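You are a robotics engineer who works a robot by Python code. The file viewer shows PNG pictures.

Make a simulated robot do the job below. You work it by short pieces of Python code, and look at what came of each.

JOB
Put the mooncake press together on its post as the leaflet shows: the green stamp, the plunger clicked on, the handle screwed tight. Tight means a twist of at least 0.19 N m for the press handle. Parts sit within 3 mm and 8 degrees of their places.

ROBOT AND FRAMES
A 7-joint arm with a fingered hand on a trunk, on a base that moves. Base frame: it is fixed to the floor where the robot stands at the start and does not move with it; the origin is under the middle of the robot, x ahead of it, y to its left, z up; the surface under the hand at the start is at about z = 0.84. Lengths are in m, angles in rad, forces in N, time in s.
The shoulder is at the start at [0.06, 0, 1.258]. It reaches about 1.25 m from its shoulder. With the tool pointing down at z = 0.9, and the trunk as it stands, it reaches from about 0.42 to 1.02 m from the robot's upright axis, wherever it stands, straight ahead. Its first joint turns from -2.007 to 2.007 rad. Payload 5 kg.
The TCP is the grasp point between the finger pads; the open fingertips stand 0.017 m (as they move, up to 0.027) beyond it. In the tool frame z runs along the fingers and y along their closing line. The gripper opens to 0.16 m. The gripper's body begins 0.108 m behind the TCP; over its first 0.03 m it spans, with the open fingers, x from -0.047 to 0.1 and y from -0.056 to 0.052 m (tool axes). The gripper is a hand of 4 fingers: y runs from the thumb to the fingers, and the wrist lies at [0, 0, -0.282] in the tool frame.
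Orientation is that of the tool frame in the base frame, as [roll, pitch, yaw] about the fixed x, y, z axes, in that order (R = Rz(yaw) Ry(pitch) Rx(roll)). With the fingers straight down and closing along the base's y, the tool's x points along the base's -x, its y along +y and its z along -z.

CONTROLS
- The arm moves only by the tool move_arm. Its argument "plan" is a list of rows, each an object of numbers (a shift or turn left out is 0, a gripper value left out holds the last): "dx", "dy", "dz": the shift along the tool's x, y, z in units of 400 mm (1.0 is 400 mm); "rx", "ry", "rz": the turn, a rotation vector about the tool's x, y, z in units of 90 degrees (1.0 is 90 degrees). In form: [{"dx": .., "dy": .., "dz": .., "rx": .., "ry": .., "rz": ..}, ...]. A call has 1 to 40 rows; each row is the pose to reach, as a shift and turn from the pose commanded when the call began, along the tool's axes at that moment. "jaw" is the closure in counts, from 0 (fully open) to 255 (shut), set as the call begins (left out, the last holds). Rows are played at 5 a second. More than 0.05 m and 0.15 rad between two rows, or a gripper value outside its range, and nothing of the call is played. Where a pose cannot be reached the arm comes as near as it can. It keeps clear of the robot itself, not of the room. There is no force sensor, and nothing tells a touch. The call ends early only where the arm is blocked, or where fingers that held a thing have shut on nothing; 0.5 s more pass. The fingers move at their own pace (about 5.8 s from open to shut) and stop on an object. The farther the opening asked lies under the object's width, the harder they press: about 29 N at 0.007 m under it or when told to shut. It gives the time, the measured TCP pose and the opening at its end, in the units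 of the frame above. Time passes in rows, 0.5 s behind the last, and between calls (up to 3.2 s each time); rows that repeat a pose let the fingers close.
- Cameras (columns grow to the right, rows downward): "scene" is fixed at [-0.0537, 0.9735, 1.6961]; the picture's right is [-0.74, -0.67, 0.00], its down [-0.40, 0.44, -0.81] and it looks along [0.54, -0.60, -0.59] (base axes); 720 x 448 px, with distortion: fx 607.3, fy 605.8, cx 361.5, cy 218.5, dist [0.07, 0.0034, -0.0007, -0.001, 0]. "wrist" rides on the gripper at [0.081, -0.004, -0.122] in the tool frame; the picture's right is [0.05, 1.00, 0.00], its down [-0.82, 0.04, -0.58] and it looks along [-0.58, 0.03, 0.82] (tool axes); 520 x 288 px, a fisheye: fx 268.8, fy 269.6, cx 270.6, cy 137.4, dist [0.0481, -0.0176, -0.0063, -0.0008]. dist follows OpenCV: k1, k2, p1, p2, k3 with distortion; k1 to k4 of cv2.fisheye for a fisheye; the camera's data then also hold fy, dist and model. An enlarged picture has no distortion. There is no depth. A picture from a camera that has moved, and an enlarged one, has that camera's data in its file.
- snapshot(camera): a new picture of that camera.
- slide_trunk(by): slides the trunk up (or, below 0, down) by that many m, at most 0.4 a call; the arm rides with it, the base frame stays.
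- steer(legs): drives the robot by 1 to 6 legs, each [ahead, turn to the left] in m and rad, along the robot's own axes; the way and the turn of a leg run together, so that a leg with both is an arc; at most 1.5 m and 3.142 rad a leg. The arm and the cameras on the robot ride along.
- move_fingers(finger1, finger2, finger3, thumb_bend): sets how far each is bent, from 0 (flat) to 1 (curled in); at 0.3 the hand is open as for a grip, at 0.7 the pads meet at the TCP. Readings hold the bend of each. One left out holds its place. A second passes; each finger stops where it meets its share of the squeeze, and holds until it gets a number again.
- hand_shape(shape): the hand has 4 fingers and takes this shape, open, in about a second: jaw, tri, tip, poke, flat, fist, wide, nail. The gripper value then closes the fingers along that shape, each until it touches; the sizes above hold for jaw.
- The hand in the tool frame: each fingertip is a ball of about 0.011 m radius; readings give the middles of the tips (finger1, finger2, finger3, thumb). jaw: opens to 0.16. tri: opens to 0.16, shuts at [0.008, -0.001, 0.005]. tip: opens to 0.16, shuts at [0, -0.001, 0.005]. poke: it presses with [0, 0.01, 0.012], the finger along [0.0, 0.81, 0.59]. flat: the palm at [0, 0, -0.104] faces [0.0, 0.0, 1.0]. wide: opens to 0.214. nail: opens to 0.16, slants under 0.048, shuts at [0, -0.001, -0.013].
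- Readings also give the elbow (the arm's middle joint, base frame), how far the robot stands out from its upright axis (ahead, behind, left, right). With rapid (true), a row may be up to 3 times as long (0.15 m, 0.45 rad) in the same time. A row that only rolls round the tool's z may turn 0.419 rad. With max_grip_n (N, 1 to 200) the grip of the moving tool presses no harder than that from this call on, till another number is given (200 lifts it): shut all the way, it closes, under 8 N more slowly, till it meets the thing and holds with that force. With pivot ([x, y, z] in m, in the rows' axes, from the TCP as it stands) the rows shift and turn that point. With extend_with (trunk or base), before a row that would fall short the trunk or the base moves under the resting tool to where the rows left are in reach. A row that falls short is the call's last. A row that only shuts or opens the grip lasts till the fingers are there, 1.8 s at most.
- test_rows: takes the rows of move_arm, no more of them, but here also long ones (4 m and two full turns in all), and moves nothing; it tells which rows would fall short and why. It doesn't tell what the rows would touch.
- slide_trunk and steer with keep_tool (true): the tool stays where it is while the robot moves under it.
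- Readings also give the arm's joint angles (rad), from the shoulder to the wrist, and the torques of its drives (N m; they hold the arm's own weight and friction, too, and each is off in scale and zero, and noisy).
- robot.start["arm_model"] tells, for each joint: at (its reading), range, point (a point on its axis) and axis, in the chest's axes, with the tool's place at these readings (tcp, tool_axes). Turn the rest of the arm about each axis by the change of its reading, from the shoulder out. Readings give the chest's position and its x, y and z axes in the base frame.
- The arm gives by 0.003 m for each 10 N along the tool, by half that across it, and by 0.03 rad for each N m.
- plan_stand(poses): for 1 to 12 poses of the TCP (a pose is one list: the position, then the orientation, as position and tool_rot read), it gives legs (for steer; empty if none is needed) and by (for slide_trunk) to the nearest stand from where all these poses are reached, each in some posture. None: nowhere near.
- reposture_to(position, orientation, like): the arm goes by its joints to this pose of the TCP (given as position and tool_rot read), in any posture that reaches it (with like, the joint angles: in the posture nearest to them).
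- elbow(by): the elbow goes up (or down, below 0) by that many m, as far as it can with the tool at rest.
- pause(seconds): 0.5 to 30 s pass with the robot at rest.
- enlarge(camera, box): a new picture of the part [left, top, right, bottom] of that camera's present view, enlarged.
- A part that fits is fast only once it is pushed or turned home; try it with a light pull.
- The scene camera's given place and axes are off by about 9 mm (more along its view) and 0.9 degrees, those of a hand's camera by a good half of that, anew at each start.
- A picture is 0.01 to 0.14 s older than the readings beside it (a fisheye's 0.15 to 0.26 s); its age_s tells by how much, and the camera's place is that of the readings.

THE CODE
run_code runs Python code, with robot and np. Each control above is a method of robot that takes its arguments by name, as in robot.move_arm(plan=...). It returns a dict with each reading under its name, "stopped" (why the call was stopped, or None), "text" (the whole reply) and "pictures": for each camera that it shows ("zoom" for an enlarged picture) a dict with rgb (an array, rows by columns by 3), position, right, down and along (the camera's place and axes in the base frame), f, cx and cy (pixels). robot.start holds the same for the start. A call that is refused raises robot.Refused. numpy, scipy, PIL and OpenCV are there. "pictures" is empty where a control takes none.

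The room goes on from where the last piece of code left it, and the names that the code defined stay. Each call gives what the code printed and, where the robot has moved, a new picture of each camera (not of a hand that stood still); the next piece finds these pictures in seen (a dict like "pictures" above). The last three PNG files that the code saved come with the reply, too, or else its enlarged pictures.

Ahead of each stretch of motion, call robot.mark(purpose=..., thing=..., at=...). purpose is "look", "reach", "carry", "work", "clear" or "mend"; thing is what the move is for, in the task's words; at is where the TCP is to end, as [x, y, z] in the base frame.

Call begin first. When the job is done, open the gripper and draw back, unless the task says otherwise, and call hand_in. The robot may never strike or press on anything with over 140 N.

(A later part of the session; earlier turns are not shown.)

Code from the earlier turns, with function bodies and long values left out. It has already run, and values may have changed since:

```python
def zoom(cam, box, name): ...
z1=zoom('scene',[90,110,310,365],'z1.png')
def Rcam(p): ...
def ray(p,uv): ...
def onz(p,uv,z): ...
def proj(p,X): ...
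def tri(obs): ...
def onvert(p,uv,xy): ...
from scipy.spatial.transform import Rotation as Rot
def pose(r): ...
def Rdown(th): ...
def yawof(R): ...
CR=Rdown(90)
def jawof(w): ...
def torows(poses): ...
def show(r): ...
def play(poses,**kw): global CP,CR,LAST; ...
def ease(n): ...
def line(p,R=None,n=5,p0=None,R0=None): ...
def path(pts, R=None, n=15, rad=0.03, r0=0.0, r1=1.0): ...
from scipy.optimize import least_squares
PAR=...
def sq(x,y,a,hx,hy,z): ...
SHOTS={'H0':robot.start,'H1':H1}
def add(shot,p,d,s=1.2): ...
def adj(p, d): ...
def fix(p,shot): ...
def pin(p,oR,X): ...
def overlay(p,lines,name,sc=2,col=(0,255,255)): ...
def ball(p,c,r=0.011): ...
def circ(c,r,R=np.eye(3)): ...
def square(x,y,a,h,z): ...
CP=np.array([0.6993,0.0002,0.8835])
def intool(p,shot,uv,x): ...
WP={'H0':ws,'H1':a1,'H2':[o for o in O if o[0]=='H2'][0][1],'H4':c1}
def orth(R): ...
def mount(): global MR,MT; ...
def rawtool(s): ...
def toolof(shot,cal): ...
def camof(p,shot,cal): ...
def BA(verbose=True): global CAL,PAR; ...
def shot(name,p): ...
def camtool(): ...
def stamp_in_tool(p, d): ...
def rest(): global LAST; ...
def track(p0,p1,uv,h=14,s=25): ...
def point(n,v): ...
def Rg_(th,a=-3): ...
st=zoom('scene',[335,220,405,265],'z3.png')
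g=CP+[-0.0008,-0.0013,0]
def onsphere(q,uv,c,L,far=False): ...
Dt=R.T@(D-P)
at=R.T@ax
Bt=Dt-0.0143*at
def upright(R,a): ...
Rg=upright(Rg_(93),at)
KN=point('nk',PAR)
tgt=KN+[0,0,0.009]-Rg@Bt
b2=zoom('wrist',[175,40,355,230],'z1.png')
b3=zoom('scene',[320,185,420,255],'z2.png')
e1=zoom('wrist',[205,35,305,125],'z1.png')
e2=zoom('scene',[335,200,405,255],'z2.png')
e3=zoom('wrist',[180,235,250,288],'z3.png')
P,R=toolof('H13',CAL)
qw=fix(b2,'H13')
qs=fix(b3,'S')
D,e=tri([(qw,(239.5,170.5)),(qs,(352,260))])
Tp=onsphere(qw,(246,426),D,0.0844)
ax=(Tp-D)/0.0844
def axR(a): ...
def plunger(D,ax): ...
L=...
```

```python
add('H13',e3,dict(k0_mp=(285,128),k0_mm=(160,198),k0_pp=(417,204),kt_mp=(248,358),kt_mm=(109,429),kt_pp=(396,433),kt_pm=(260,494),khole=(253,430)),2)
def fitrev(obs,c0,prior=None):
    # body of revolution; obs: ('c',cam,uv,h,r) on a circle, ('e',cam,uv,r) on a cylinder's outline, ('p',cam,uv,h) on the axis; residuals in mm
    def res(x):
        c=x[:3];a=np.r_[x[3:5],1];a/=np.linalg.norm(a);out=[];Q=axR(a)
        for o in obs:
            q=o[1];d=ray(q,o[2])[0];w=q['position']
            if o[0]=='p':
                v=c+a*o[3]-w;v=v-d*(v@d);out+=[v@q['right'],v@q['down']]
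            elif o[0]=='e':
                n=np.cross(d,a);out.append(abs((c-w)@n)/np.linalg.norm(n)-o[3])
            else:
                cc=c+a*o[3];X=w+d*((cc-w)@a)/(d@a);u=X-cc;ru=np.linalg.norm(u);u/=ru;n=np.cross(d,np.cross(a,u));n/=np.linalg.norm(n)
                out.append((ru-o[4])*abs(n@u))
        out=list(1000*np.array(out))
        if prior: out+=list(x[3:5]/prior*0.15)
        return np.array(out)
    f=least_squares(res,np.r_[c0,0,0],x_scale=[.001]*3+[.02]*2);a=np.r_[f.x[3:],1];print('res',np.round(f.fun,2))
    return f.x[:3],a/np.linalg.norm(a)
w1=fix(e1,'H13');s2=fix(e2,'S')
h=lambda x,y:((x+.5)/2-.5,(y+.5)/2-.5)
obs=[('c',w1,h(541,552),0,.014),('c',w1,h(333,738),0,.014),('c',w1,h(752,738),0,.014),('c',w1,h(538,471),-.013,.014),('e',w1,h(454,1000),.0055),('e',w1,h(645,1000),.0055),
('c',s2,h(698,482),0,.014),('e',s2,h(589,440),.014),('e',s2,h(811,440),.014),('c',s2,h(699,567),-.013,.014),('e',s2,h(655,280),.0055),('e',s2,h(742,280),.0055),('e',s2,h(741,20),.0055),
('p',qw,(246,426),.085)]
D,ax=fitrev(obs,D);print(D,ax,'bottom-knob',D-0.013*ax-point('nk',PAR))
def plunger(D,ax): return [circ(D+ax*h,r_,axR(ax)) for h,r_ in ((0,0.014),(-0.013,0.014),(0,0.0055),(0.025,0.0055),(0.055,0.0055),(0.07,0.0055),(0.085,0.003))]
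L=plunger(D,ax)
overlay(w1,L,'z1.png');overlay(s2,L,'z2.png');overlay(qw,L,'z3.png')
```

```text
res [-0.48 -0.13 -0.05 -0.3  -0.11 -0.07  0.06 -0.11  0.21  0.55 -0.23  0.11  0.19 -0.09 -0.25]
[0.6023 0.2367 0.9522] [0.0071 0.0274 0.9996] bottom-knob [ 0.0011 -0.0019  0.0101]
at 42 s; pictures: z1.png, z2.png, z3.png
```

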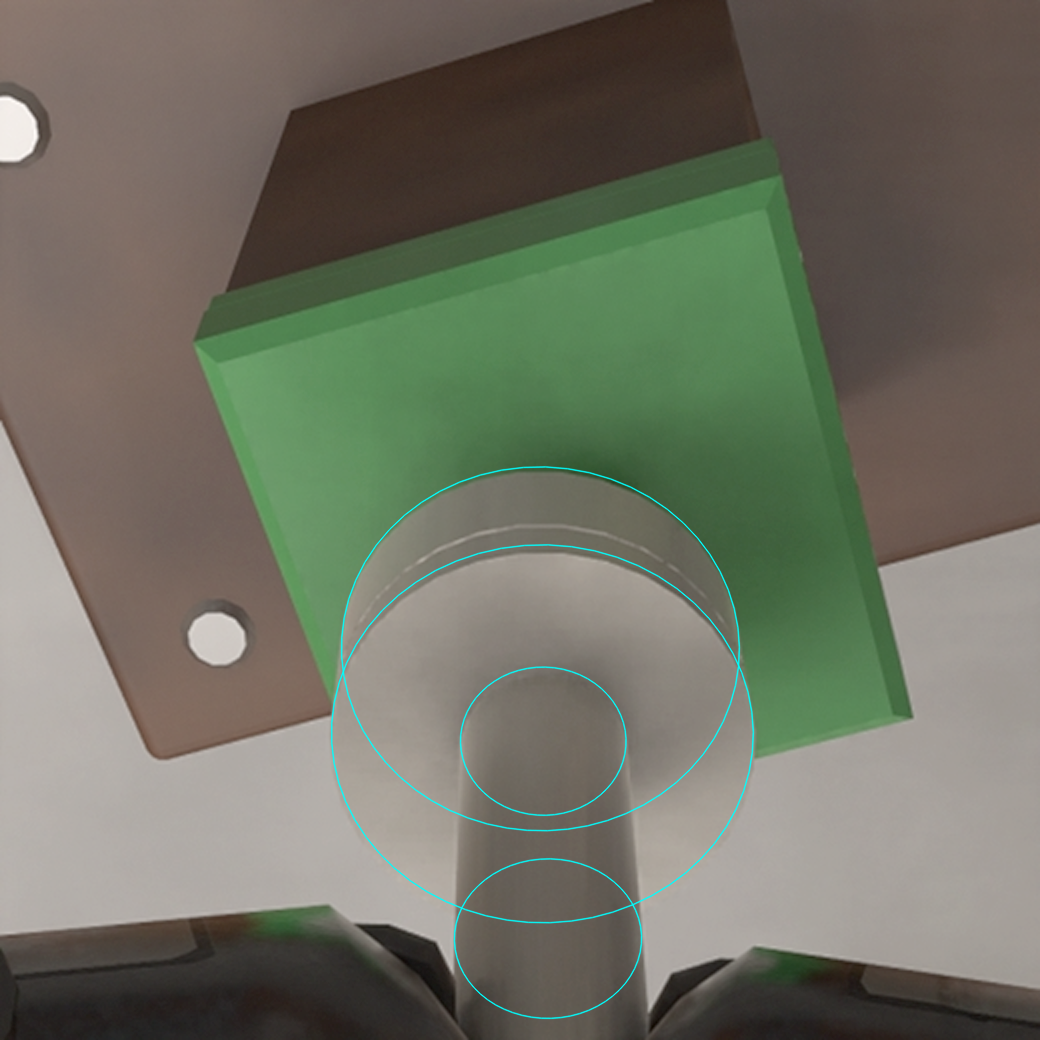

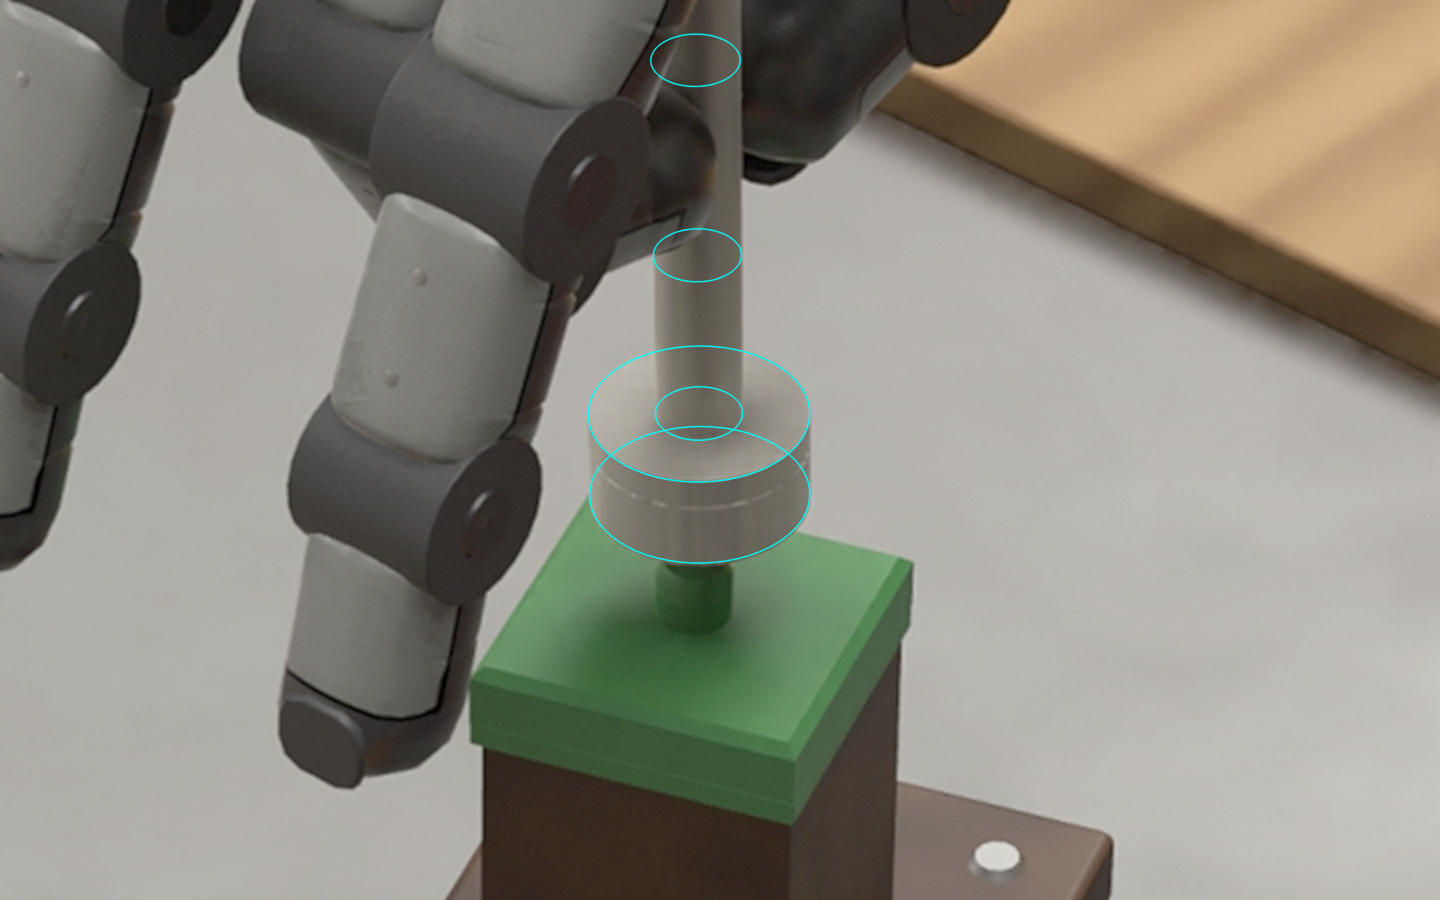

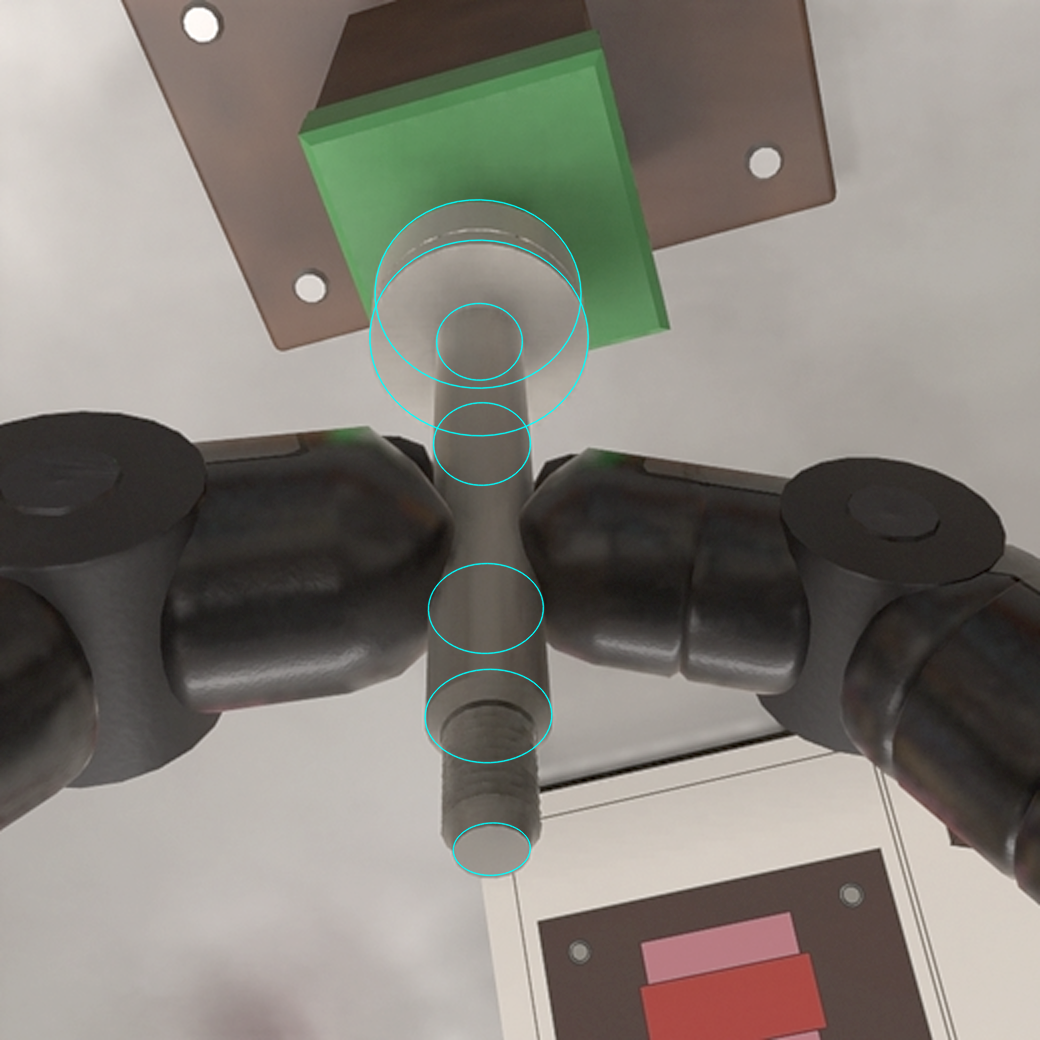

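```python
B=D-0.0133*ax; KN=point('nk',PAR)
Q=axR(ax).T; Rg=Q@CR
g0=CP+(KN-(P+Q@(B-P)))   # command with the foot at the knob's top
print(g0)
robot.mark(purpose='carry',thing='plunger',at=(g0-[0,0,0.004]).tolist())
r=play(path([g0+[0,0,0.005],g0-[0,0,0.004]],Rg,n=7,rad=0.002,r1=0.35))
def look_post():
    global e1,e2
    e1=zoom('wrist',[175,40,355,230],'z1.png'); e2=zoom('scene',[335,200,405,255],'z2.png')
look_post()
HOME=point('nk',PAR)-[0,0,0.007-0.0133]
overlay(fix(e2,'S'),plunger(HOME,np.array([0,0,1.]))[:4],'z2.png')
```

```text
[0.5998 0.2411 0.9756]
t 43.5 stopped None pos [0.6005 0.2409 0.9722] err mm [ 0.6794 -0.2279  0.5784] yaw 93.13 rot err [-0.0035 -0.0016  0.0022] w 0.0045
   q [-0.127, 0.653, 0.33, 2.016, -0.312, 0.499, -0.96] tau [-0.03, -50.25, 3.47, -6.35, 0.02, -0.07, -0.04]
   tips [[0.0301, 0.0944, 0.0047], [0.0002, 0.0116, -0.0119], [-0.0302, 0.0982, 0.0035], [0.0, -0.0163, -0.0147]] chest [0.0004, -0.0001, 1.257]
at 44 s; pictures: scene, wrist, z1.png, z2.png
```

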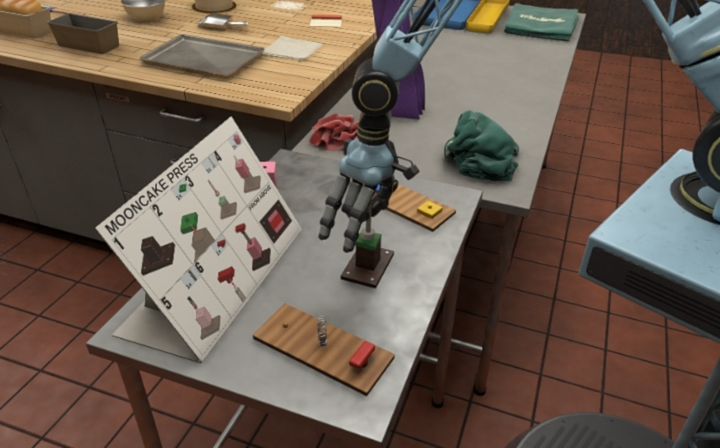

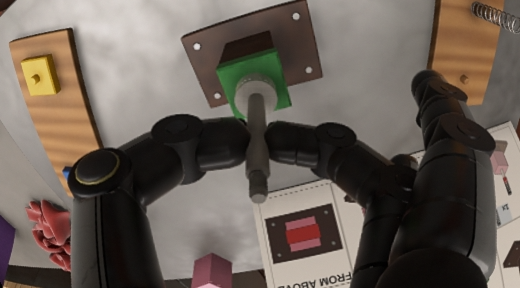

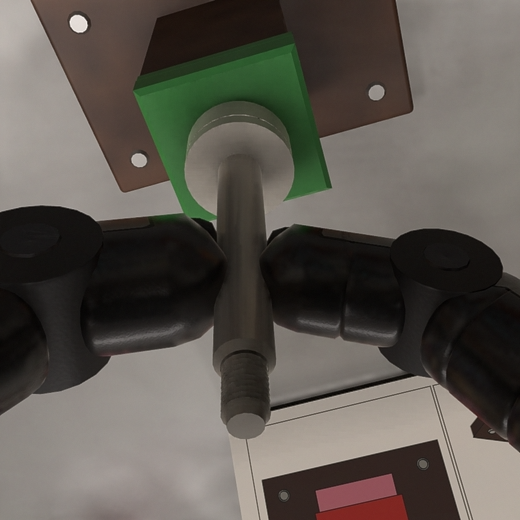

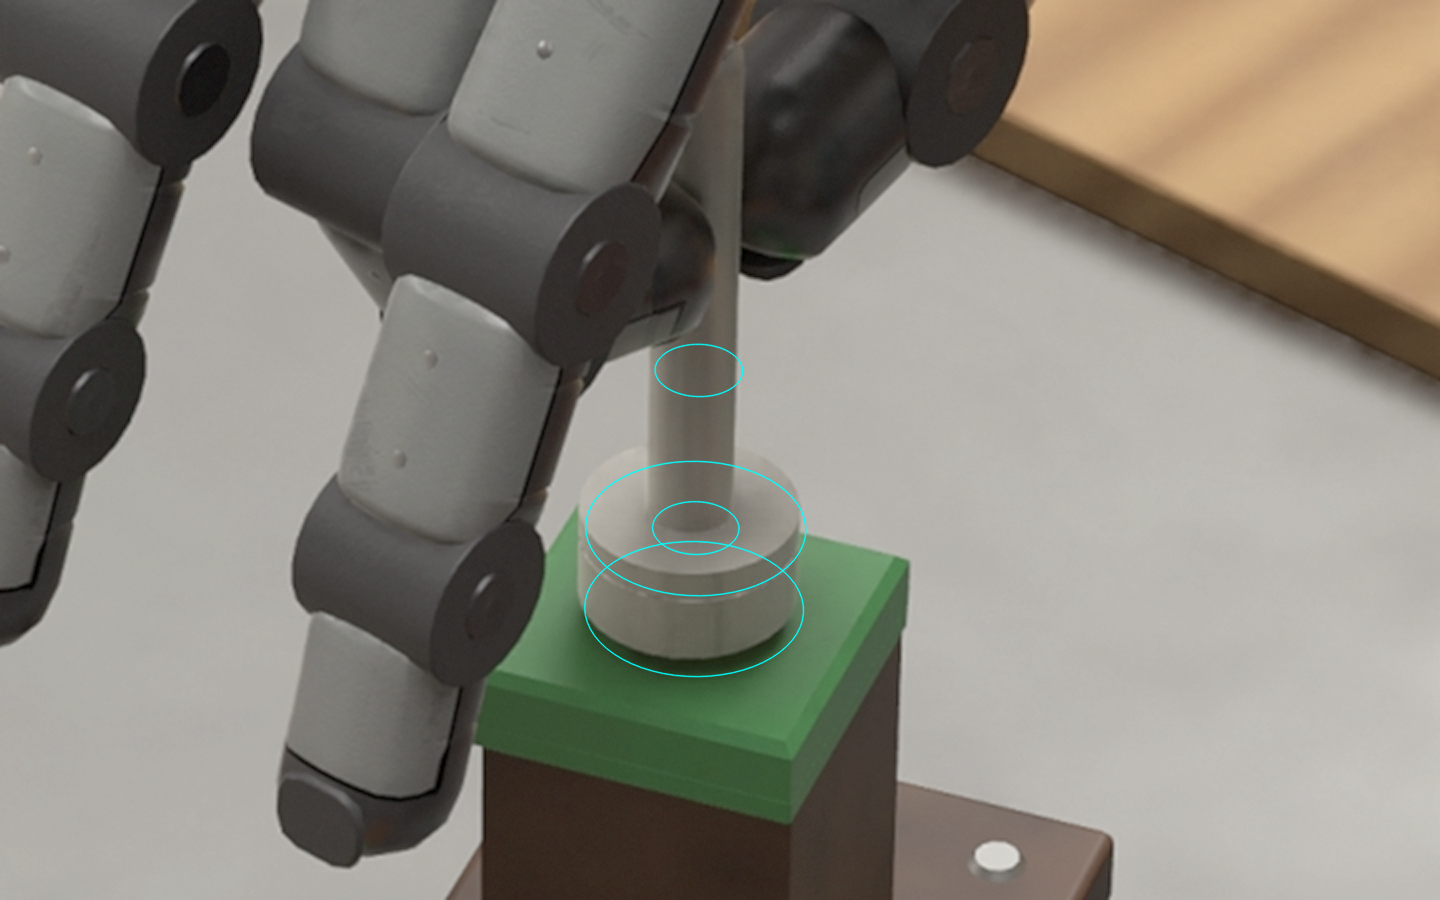

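```python
g0=g0+[-0.0004,-0.0003,0]
g=g0-[0,0,0.0135]
robot.mark(purpose='work',thing='plunger',at=g.tolist())
r=play(line(g,n=6)+[(g,CR)])
look_post()
overlay(fix(e2,'S'),plunger(HOME,np.array([0,0,1.]))[:4],'z2.png')
```

```text
t 45.0 stopped None pos [0.5999 0.2411 0.9685] err mm [0.4794 0.2721 6.3784] yaw 93.14 rot err [-0.0033 -0.0035  0.0022] w 0.0061
   q [-0.133, 0.658, 0.325, 2.018, -0.316, 0.49, -0.956] tau [0.8, -39.26, 2.3, -2.45, 0.09, 0.53, -0.1]
   tips [[0.0301, 0.0944, 0.0047], [0.0005, 0.0109, -0.0135], [-0.0295, 0.0954, 0.0057], [0.0, -0.0163, -0.0147]] chest [0.0, -0.0003, 1.2571]
at 45 s; pictures: scene, wrist, z1.png, z2.png
```

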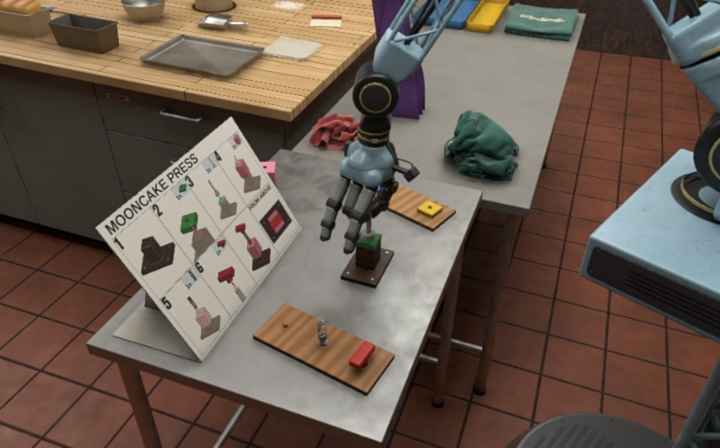

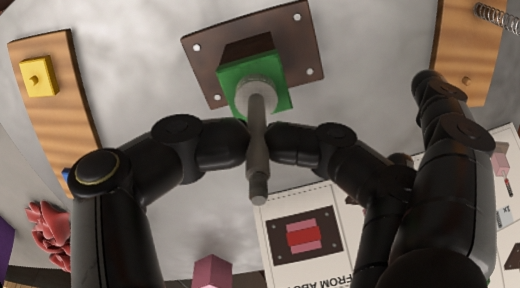

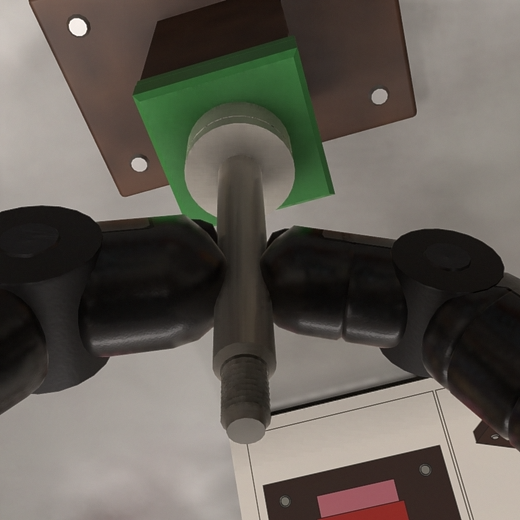

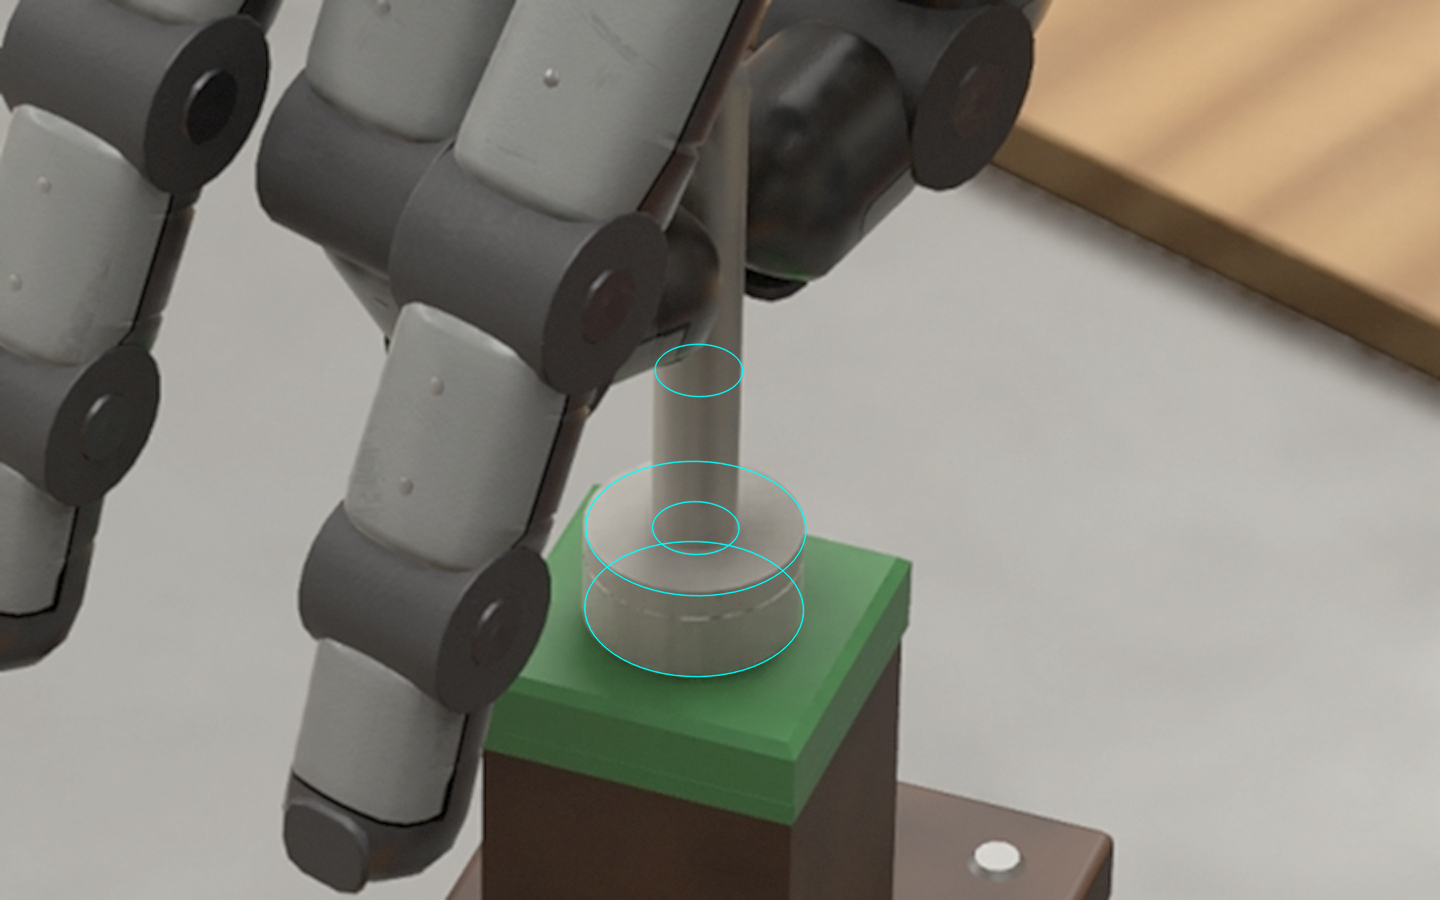

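```python
pressed=e2
g=np.array([CP[0],CP[1],0.9712])
robot.mark(purpose='work',thing='plunger',at=g.tolist())
r=play(line(g,n=4)+[(g,CR)])
look_post()
overlay(fix(e2,'S'),plunger(HOME,np.array([0,0,1.]))[:2]+[square(PAR['nx'],PAR['ny'],PAR['na'],PAR['gh'],PAR['nz']+z) for z in (0,0.0103)],'z2.png')
```

```text
t 46.2 stopped None pos [0.5988 0.2408 0.9717] err mm [-0.6206 -0.0279  0.5   ] yaw 93.08 rot err [-0.0054 -0.0017  0.0012] w 0.0051
   q [-0.127, 0.651, 0.332, 2.019, -0.312, 0.497, -0.958] tau [1.47, -49.92, 4.43, -6.38, 0.17, 0.17, -0.12]
   tips [[0.0301, 0.0944, 0.0047], [0.0005, 0.0109, -0.0135], [-0.0295, 0.0954, 0.0057], [0.0, -0.0163, -0.0147]] chest [0.0005, -0.0001, 1.2569]
at 46 s; pictures: scene, wrist, z1.png, z2.png
```

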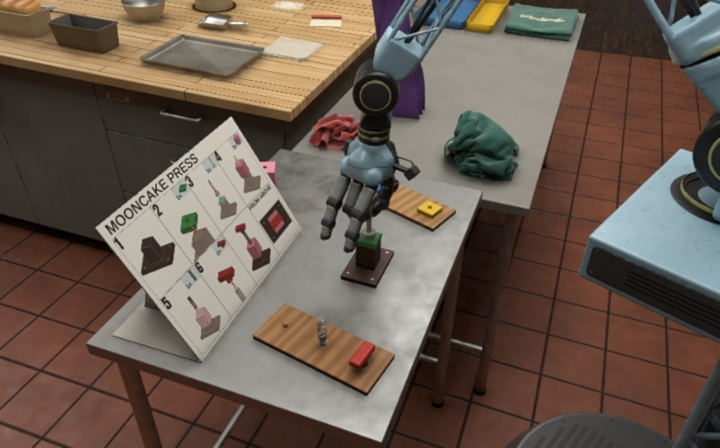

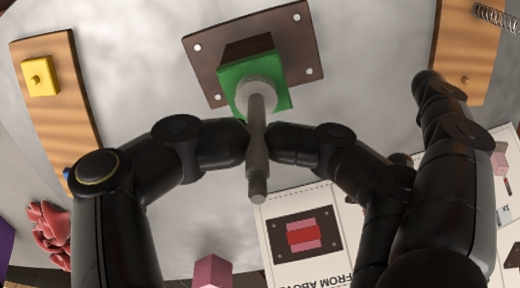

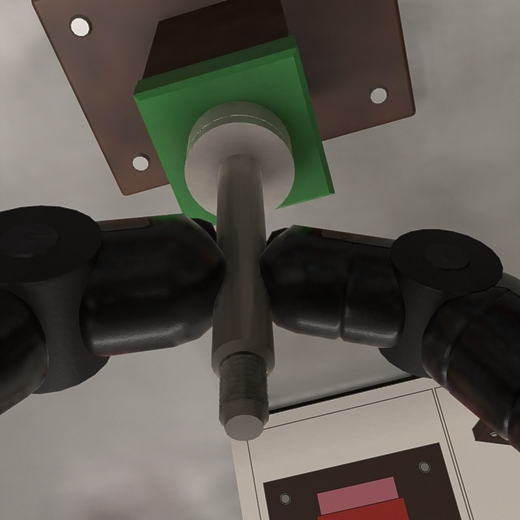

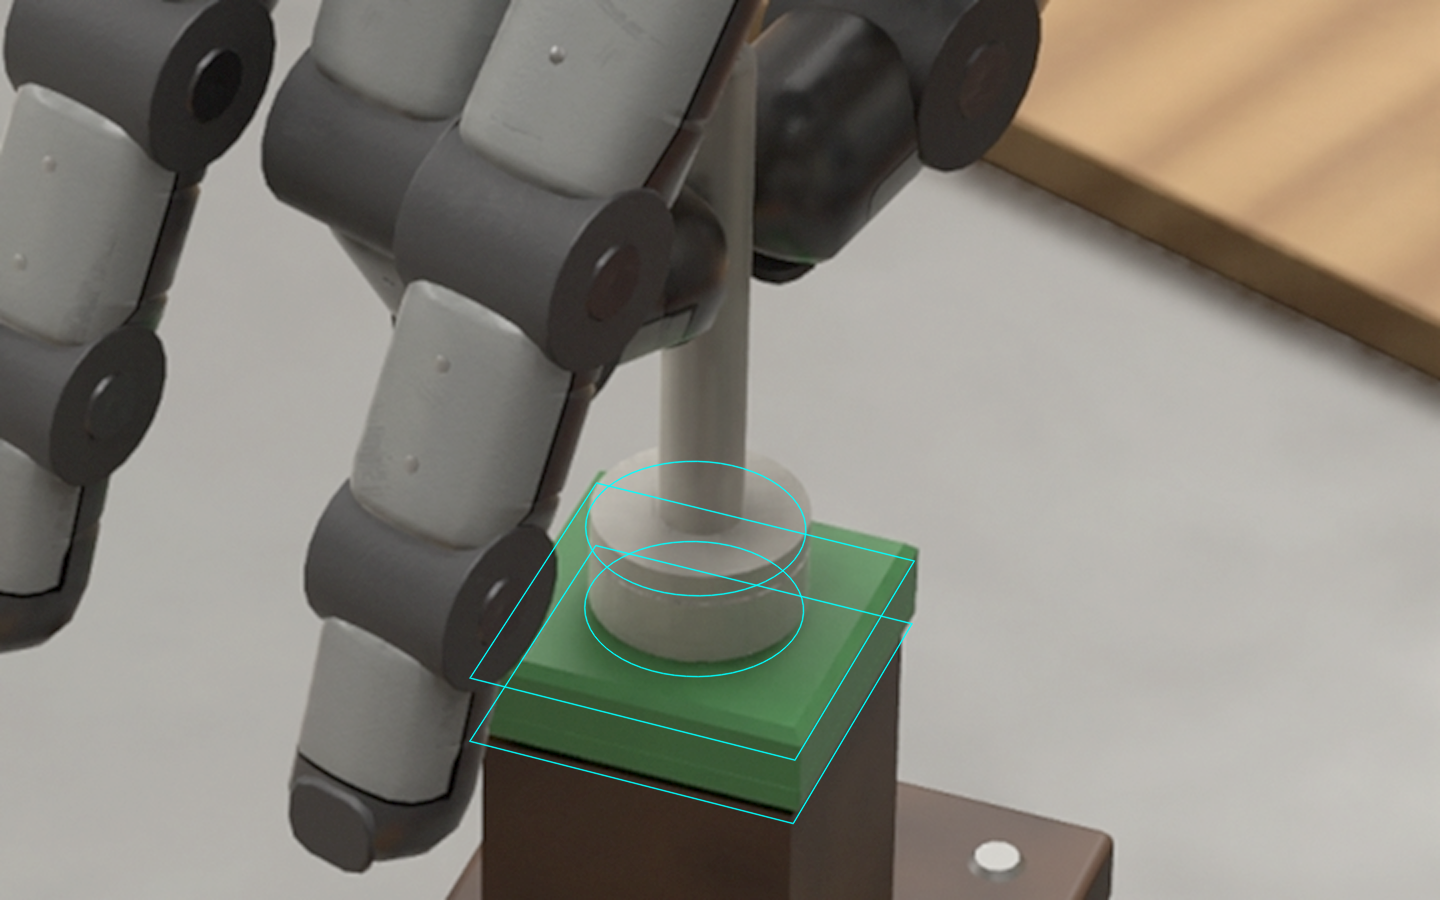

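```python
g=np.array([CP[0]+0.0005,CP[1]+0.0002,0.9674])
robot.mark(purpose='work',thing='plunger',at=g.tolist())
r=play(line(g,n=3))
look_post()
overlay(fix(e2,'S'),plunger(HOME,np.array([0,0,1.]))[:2]+[square(PAR['nx'],PAR['ny'],PAR['na'],PAR['gh'],PAR['nz']+z) for z in (0,0.0103)],'z2.png')
```

```text
t 47.0 stopped None pos [0.5999 0.2408 0.9691] err mm [-0.0206 -0.2279  1.7   ] yaw 93.25 rot err [-0.0044 -0.0016  0.0042] w 0.0051
   q [-0.129, 0.658, 0.328, 2.018, -0.316, 0.494, -0.956] tau [0.1, -47.13, 3.44, -6.11, 0.06, -0.12, -0.03]
   tips [[0.0301, 0.0944, 0.0047], [0.0005, 0.0109, -0.0135], [-0.0295, 0.0954, 0.0057], [0.0, -0.0163, -0.0147]] chest [0.0003, -0.0002, 1.257]
at 47 s; pictures: scene, wrist, z1.png, z2.png
```

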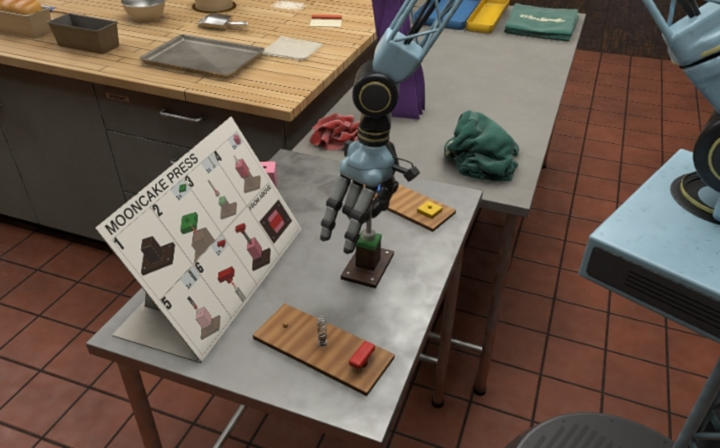

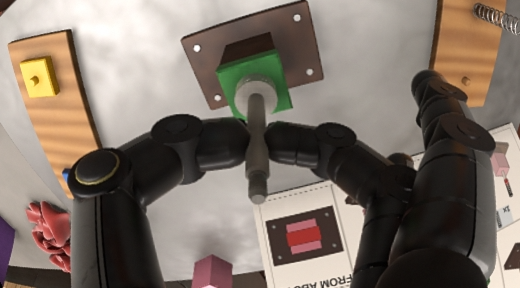

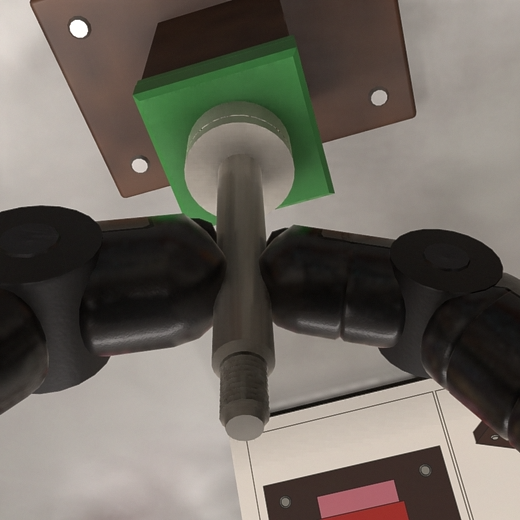

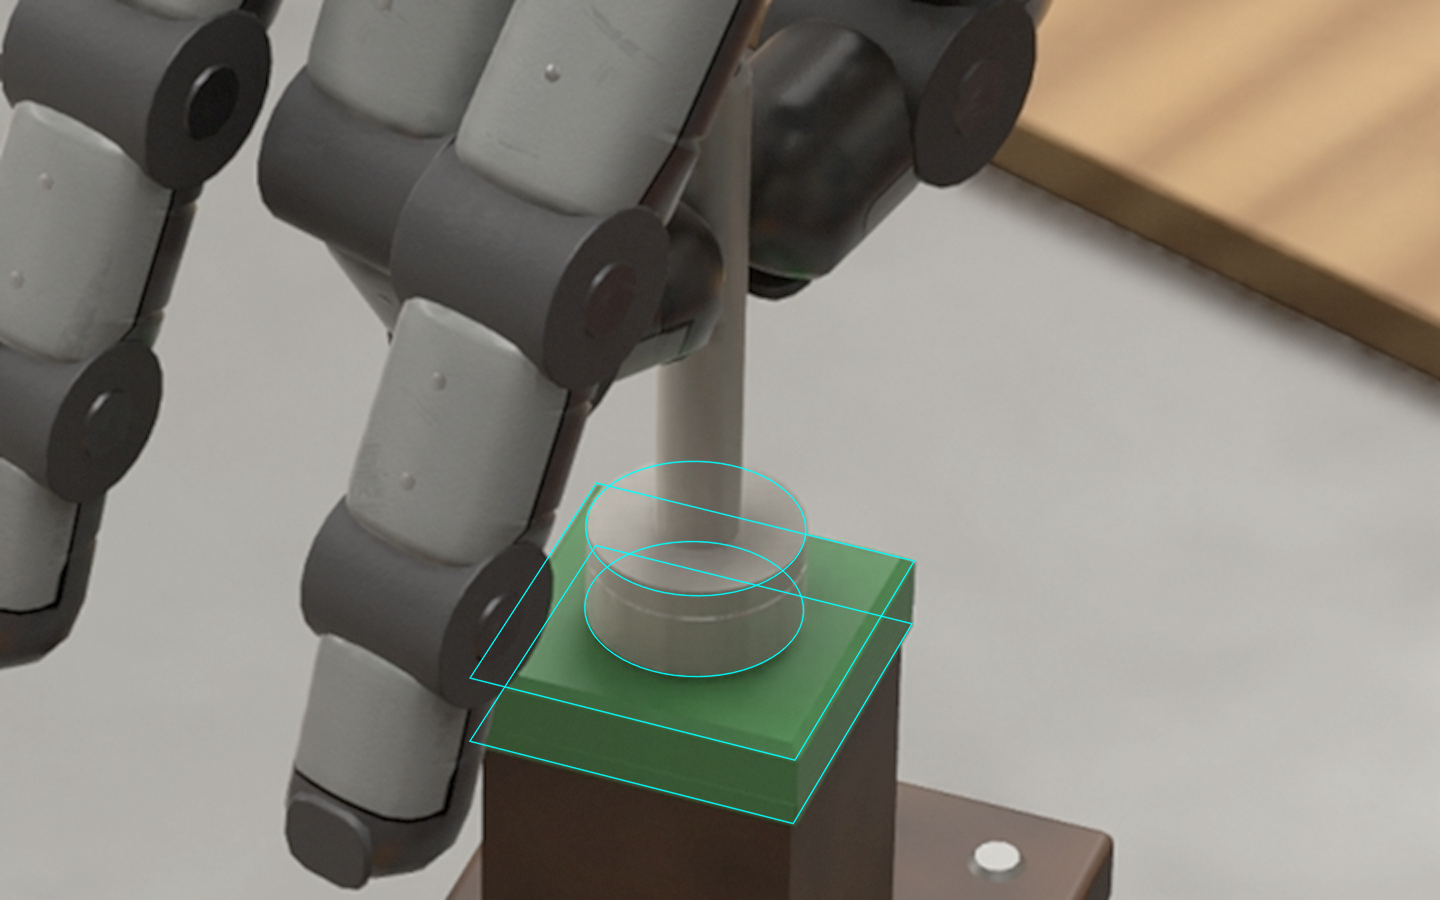

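```python
BA(False)
q=fix(z1,'S'); A_,B_=onz(q,[(536,210),(361,444)],0.841); u=(B_-A_)/np.linalg.norm(B_-A_)
d=ray(q,(415,13))[0]; C_=q['position']+d*((A_-q['position'])@u)/(d@u); print('leaflet edge',A_,C_,u)
K=np.array([PAR['kx'],PAR['ky'],PAR['kzt']]);print('sleeve',K,PAR['ka'],'side gap',(K-A_)@u)
Rg=Rdown(PAR['ka']+90); g=K+[0,0,-0.007]-Rg@[0,-0.0005,0]
hov=g+[0,0,0.04]
print(robot.test_rows(plan=torows([(g+[-0.02,-0.02,0.17],Rg),(hov,Rg),(g,Rg),(g+[0,0,0.1],Rg)]))['text'])
robot.mark(purpose='clear',thing='plunger',at=CP.tolist())
r=play([(CP,CR)]*2,jaw=jawof(0.04))
r=robot.hand_shape(shape='jaw');show(r)
robot.mark(purpose='reach',thing='pink sleeve',at=g.tolist())
r=play(path([[CP[0]+0.03,CP[1],1.075],[g[0]-0.02,g[1]-0.025,1.065],hov+[0,0,0.03],hov],Rg,n=22,rad=0.08,r0=0.15,r1=0.8),jaw=jawof(0.08))
b2=zoom('wrist',[175,20,355,200],'z1.png')
b3=zoom('scene',[215,105,325,200],'z2.png')
st=zoom('scene',[325,185,415,262],'z3.png')
```

```text
leaflet edge [0.8043 0.2443 0.841 ] [0.9412 0.3004 1.1023] [-0.379   0.9254  0.    ]
sleeve [0.9998 0.1856 0.9015] 45.85471393364274 side gap -0.12842398065635477
every row is in reach
fingertips at the last pose, as now bent (base frame): [[0.91, 0.231, 0.991], [0.992, 0.194, 1.009], [0.952, 0.274, 0.991], [1.011, 0.175, 1.011]]
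t 48.9 stopped None pos [0.5994 0.2411 0.9679] err mm [-0.5206  0.0721  0.5   ] yaw 93.25 rot err [-0.0044 -0.0016  0.0042] w 0.0393
   q [-0.131, 0.66, 0.328, 2.018, -0.316, 0.492, -0.956] tau [0.29, -49.43, 3.53, -6.05, 0.1, 0.09, -0.15]
   tips [[0.0298, 0.1222, -0.0128], [0.0002, 0.0295, -0.0121], [-0.0298, 0.1229, -0.013], [-0.0005, -0.0332, -0.0137]] chest [0.0005, -0.0001, 1.257]
t 49.8 stopped None pos [0.5994 0.2411 0.9678] err mm [-0.5206  0.0721  0.4   ] yaw 93.25 rot err [-0.0044 -0.0016  0.0042] w 0.1594
   q [-0.131, 0.66, 0.326, 2.018, -0.316, 0.492, -0.956] tau [0.86, -50.77, 4.1, -6.15, 0.15, 0.09, -0.05]
   tips [[0.0299, 0.0894, 0.0076], [-0.0001, 0.0859, 0.0066], [-0.0299, 0.0917, 0.0061], [0.0004, -0.0919, 0.0044]] chest [0.0005, -0.0001, 1.257]
t 54.7 stopped None pos [1.0001 0.1864 0.9355] err mm [0.7028 0.4272 1.044 ] yaw 136.04 rot err [-0.0025 -0.0026  0.0033] w 0.0794
   q [-0.113, 1.443, 0.464, 0.393, -0.476, 1.344, -2.082] tau [0.34, -79.7, 3.51, -10.46, -0.03, 0.13, -0.04]
   tips [[0.0301, 0.05, 0.0061], [-0.0004, 0.0495, 0.0068], [-0.0296, 0.05, 0.0063], [-0.0005, -0.0519, 0.0037]] chest [0.0007, -0.0, 1.257]
at 55 s; pictures: scene, wrist, z1.png, z2.png, z3.png
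```

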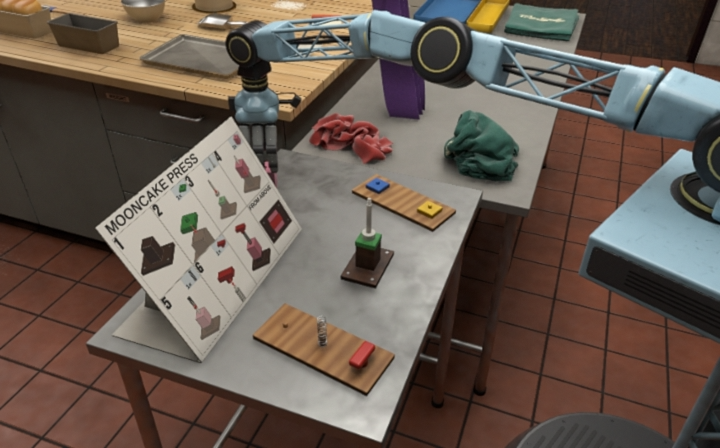

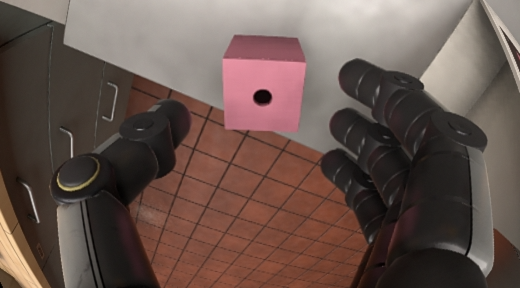

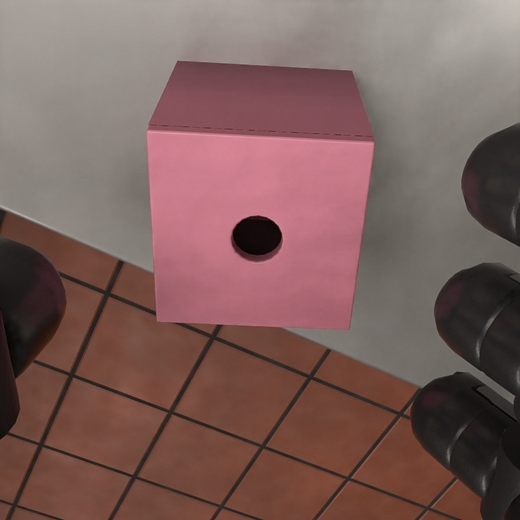

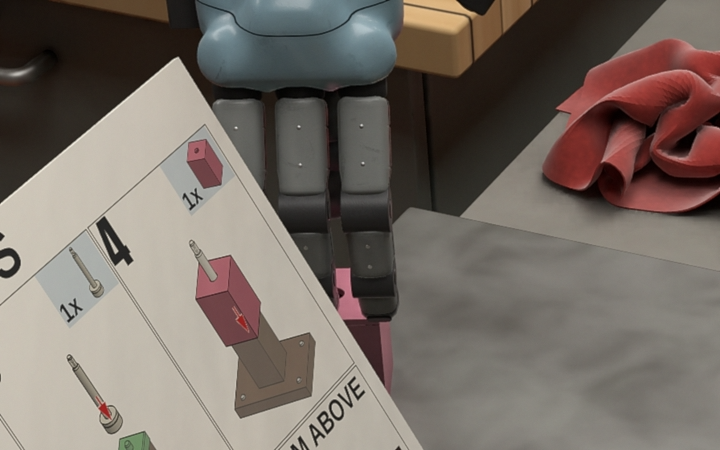

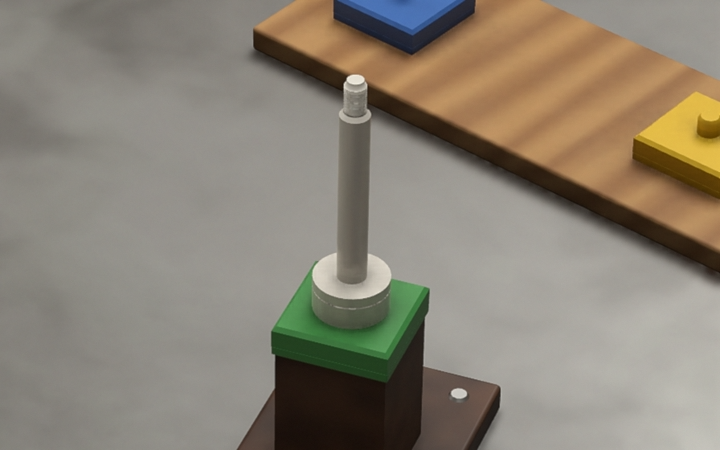

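```python
shot('H14',b2); add('H14',b2,dict(k0_mm=(178,61),k0_mp=(353,70),kt_mm=(147,130),kt_mp=(375,140),kt_pp=(350,329),kt_pm=(157,321),khole=(256.5,238)))
BA()
P,R=toolof('H14',CAL);K=np.array([PAR['kx'],PAR['ky'],PAR['kzt']]);print('sleeve in tool',R.T@(K-P),'yaw',yawof(R)-90,PAR['ka'],'tool-cmd',P-CP)
q=fix(b2,'H14');x=onz(q,[(231,237),(282,239)],PAR['kzt']);print('hole dia',np.linalg.norm(x[0]-x[1]))
q=fix(st,'S');print('rod top',onvert(q,(355.5,79.5),(PAR['nx'],PAR['ny'])))
overlay(q,plunger(HOME,np.array([0,0,1.])),'z3.png')
```

```text
rms 0.6545484006723145
px=0.6011(0.0006)  py=0.2377(0.0005)  pa=21.6509(0.1064)  ph=0.0210(0.0001)  pzt=0.9099(0.0007)  pzb=0.8522(0.0007)  sa=0.0270(0.0001)  sb=0.0471(0.0001)  sz=0.8532(0.0007)  gx=0.7010(0.0007)  gy=-0.0006(0.0006)  ga=2.8344(0.1627)  bx=0.7810(0.0007)  by=0.0032(0.0006)  ba=2.7542(0.1771)  yx=0.6204(0.0007)  yy=-0.0045(0.0007)  gh=0.0220(0.0001)  gze=0.8621(0.0007)  gzb=0.8518(0.0007)  gzk=0.8705(0.0007)  kx=0.9996(0.0008)  ky=0.1857(0.0007)  ka=45.9946(0.1923)  kh=0.0259(0.0001)  kzt=0.9014(0.0008)  tz=0.8399(0.0009)  lx=0.5903(0.0007)  ly=0.4834(0.0006)  lzd=0.8657(0.0009)  lzt=0.9501(0.0009)  nx=0.6010(0.0006)  ny=0.2383(0.0005)  na=21.2525(0.1755)  nz=0.9105(0.0007)
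S [-0.0044  0.001  -0.0158 -0.0009  0.0006 -0.0112] [0.002  0.0021 0.002  0.0015 0.0015 0.0014]
W [ 0.0047  0.001  -0.0003 -0.0009  0.0016  0.0013] [0.0006 0.0005 0.0007 0.0014 0.0015 0.0014]
H0 [ 0.0005  0.0006 -0.0001 -0.0002  0.0001  0.0004] 
H1 [ 0.0007  0.0009  0.0017  0.0019 -0.0002  0.0001] 
H2 [ 0.0004 -0.0012  0.0011 -0.0002 -0.0006 -0.0001] 
H4 [-0.0008 -0.0007 -0.001  -0.0003  0.0009 -0.0007] 
H5 [ 0.0014  0.0001  0.0024  0.0002 -0.0014  0.    ] 
H6 [-0.0005  0.0002 -0.0007  0.0001  0.0002 -0.    ] 
H7 [-0.0008  0.0012 -0.0026 -0.0003  0.0023  0.0006] 
H8 [-0.0007 -0.0007 -0.0004 -0.0001  0.0001 -0.0008] 
H9 [ 0.     -0.0002  0.0004  0.0004 -0.     -0.0008] 
H10 [-0.0008 -0.0007 -0.0022 -0.0004 -0.0012 -0.    ] 
H11 [ 0.0002  0.0004  0.0003 -0.0001 -0.0002 -0.0002] 
H13 [ 0.0002  0.0001  0.0008 -0.     -0.0006  0.0009] 
H14 [ 0.0001 -0.0001  0.0001 -0.0004 -0.0001 -0.0004] 
big H2 kg [ 0.0663 -2.3938]
big H5 kb [-0.277   2.3779]
tips [-0.2758  0.8242  0.631   0.0865  0.0865 -0.7606  0.7443 -0.4979  0.3992  0.0818 -0.5922 -0.8435  0.6355  0.2876 -1.6593 -1.558 ]
sleeve in tool [ 0.0011 -0.0001  0.0336] yaw 46.012279809083 45.99460707466045 tool-cmd [0.0008 0.0007 0.0006]
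hole dia 0.012637003882803777
rod top [0.6008 0.2381 1.0202]
at 55 s; pictures: z3.png
```

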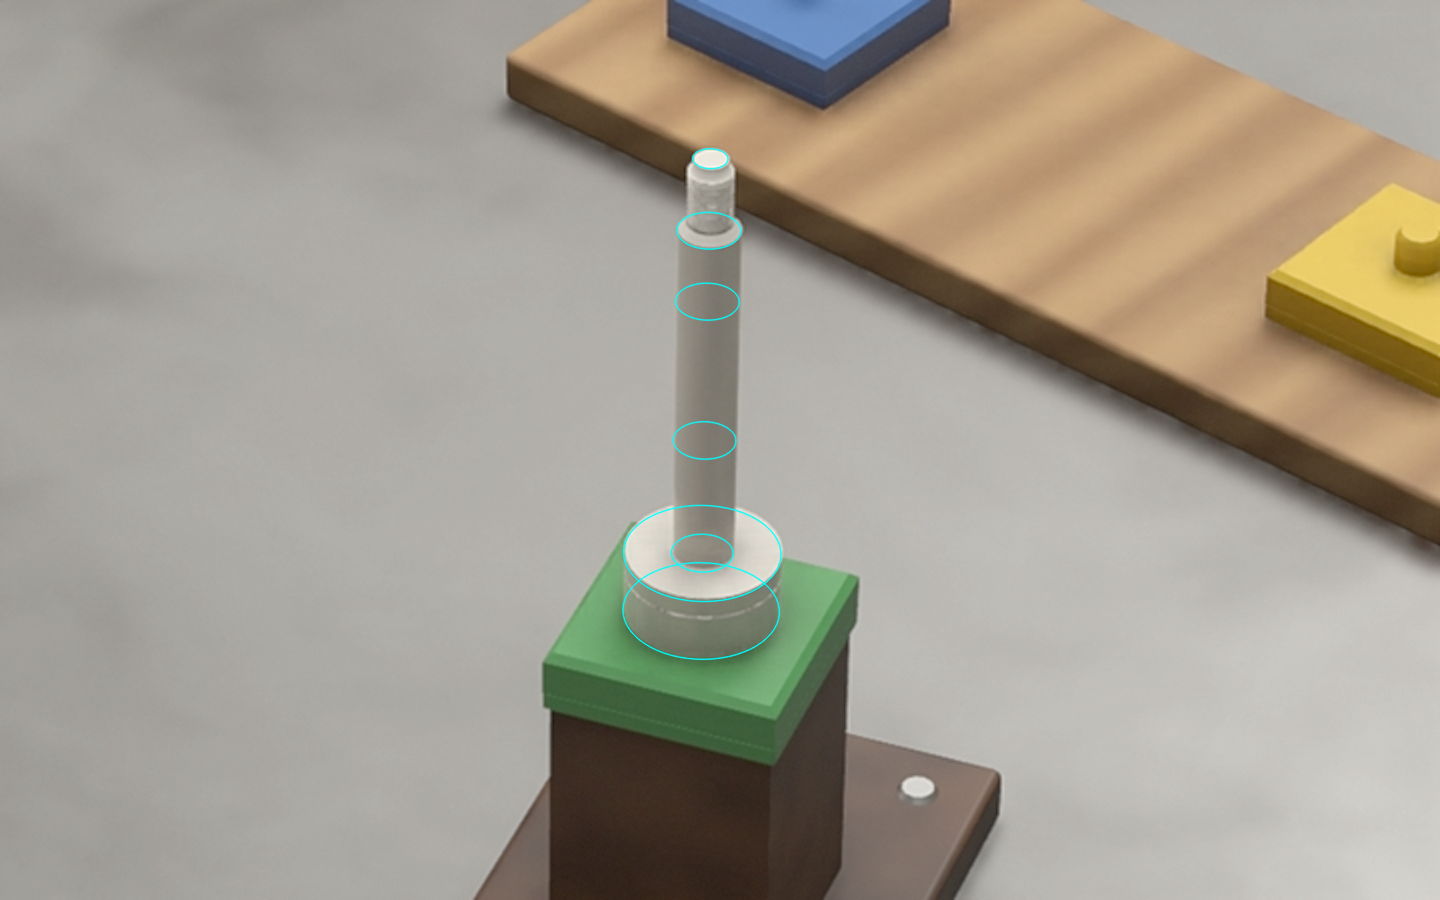

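```python
g=CP+CR@np.array([0.0011,0.0004,0.0416])
robot.mark(purpose='reach',thing='pink sleeve',at=g.tolist())
r=play(line(g,n=5),jaw=jawof(0.062))
r=play([(g,CR)]*4,jaw=255,max_grip_n=15)
b2=zoom('wrist',[170,40,360,230],'z1.png')
```

```text
t 56.1 stopped None pos [0.9975 0.1847 0.8936] err mm [-0.8441 -0.7621  0.744 ] yaw 135.87 rot err [-0.0018 -0.0004  0.0003] w 0.061
   q [-0.117, 1.499, 0.457, 0.367, -0.475, 1.312, -2.091] tau [0.01, -78.87, 3.92, -9.66, 0.24, 0.26, -0.08]
   tips [[0.0297, 0.0417, 0.0078], [0.0001, 0.0425, 0.0056], [-0.03, 0.041, 0.006], [0.0007, -0.0433, 0.004]] chest [0.0005, -0.0003, 1.257]
t 57.8 stopped None pos [0.9976 0.1851 0.8935] err mm [-0.7441 -0.3621  0.644 ] yaw 136.16 rot err [-0.0004 -0.0004  0.0053] w 0.0472
   q [-0.119, 1.499, 0.457, 0.367, -0.475, 1.312, -2.091] tau [1.11, -79.75, 2.93, -10.74, 0.06, 0.24, -0.12]
   tips [[0.0301, 0.0335, 0.0062], [0.0001, 0.0344, 0.0067], [-0.0296, 0.0341, 0.006], [0.0, -0.0344, 0.0043]] chest [0.0006, -0.0001, 1.257]
at 58 s; pictures: scene, wrist, z1.png
```

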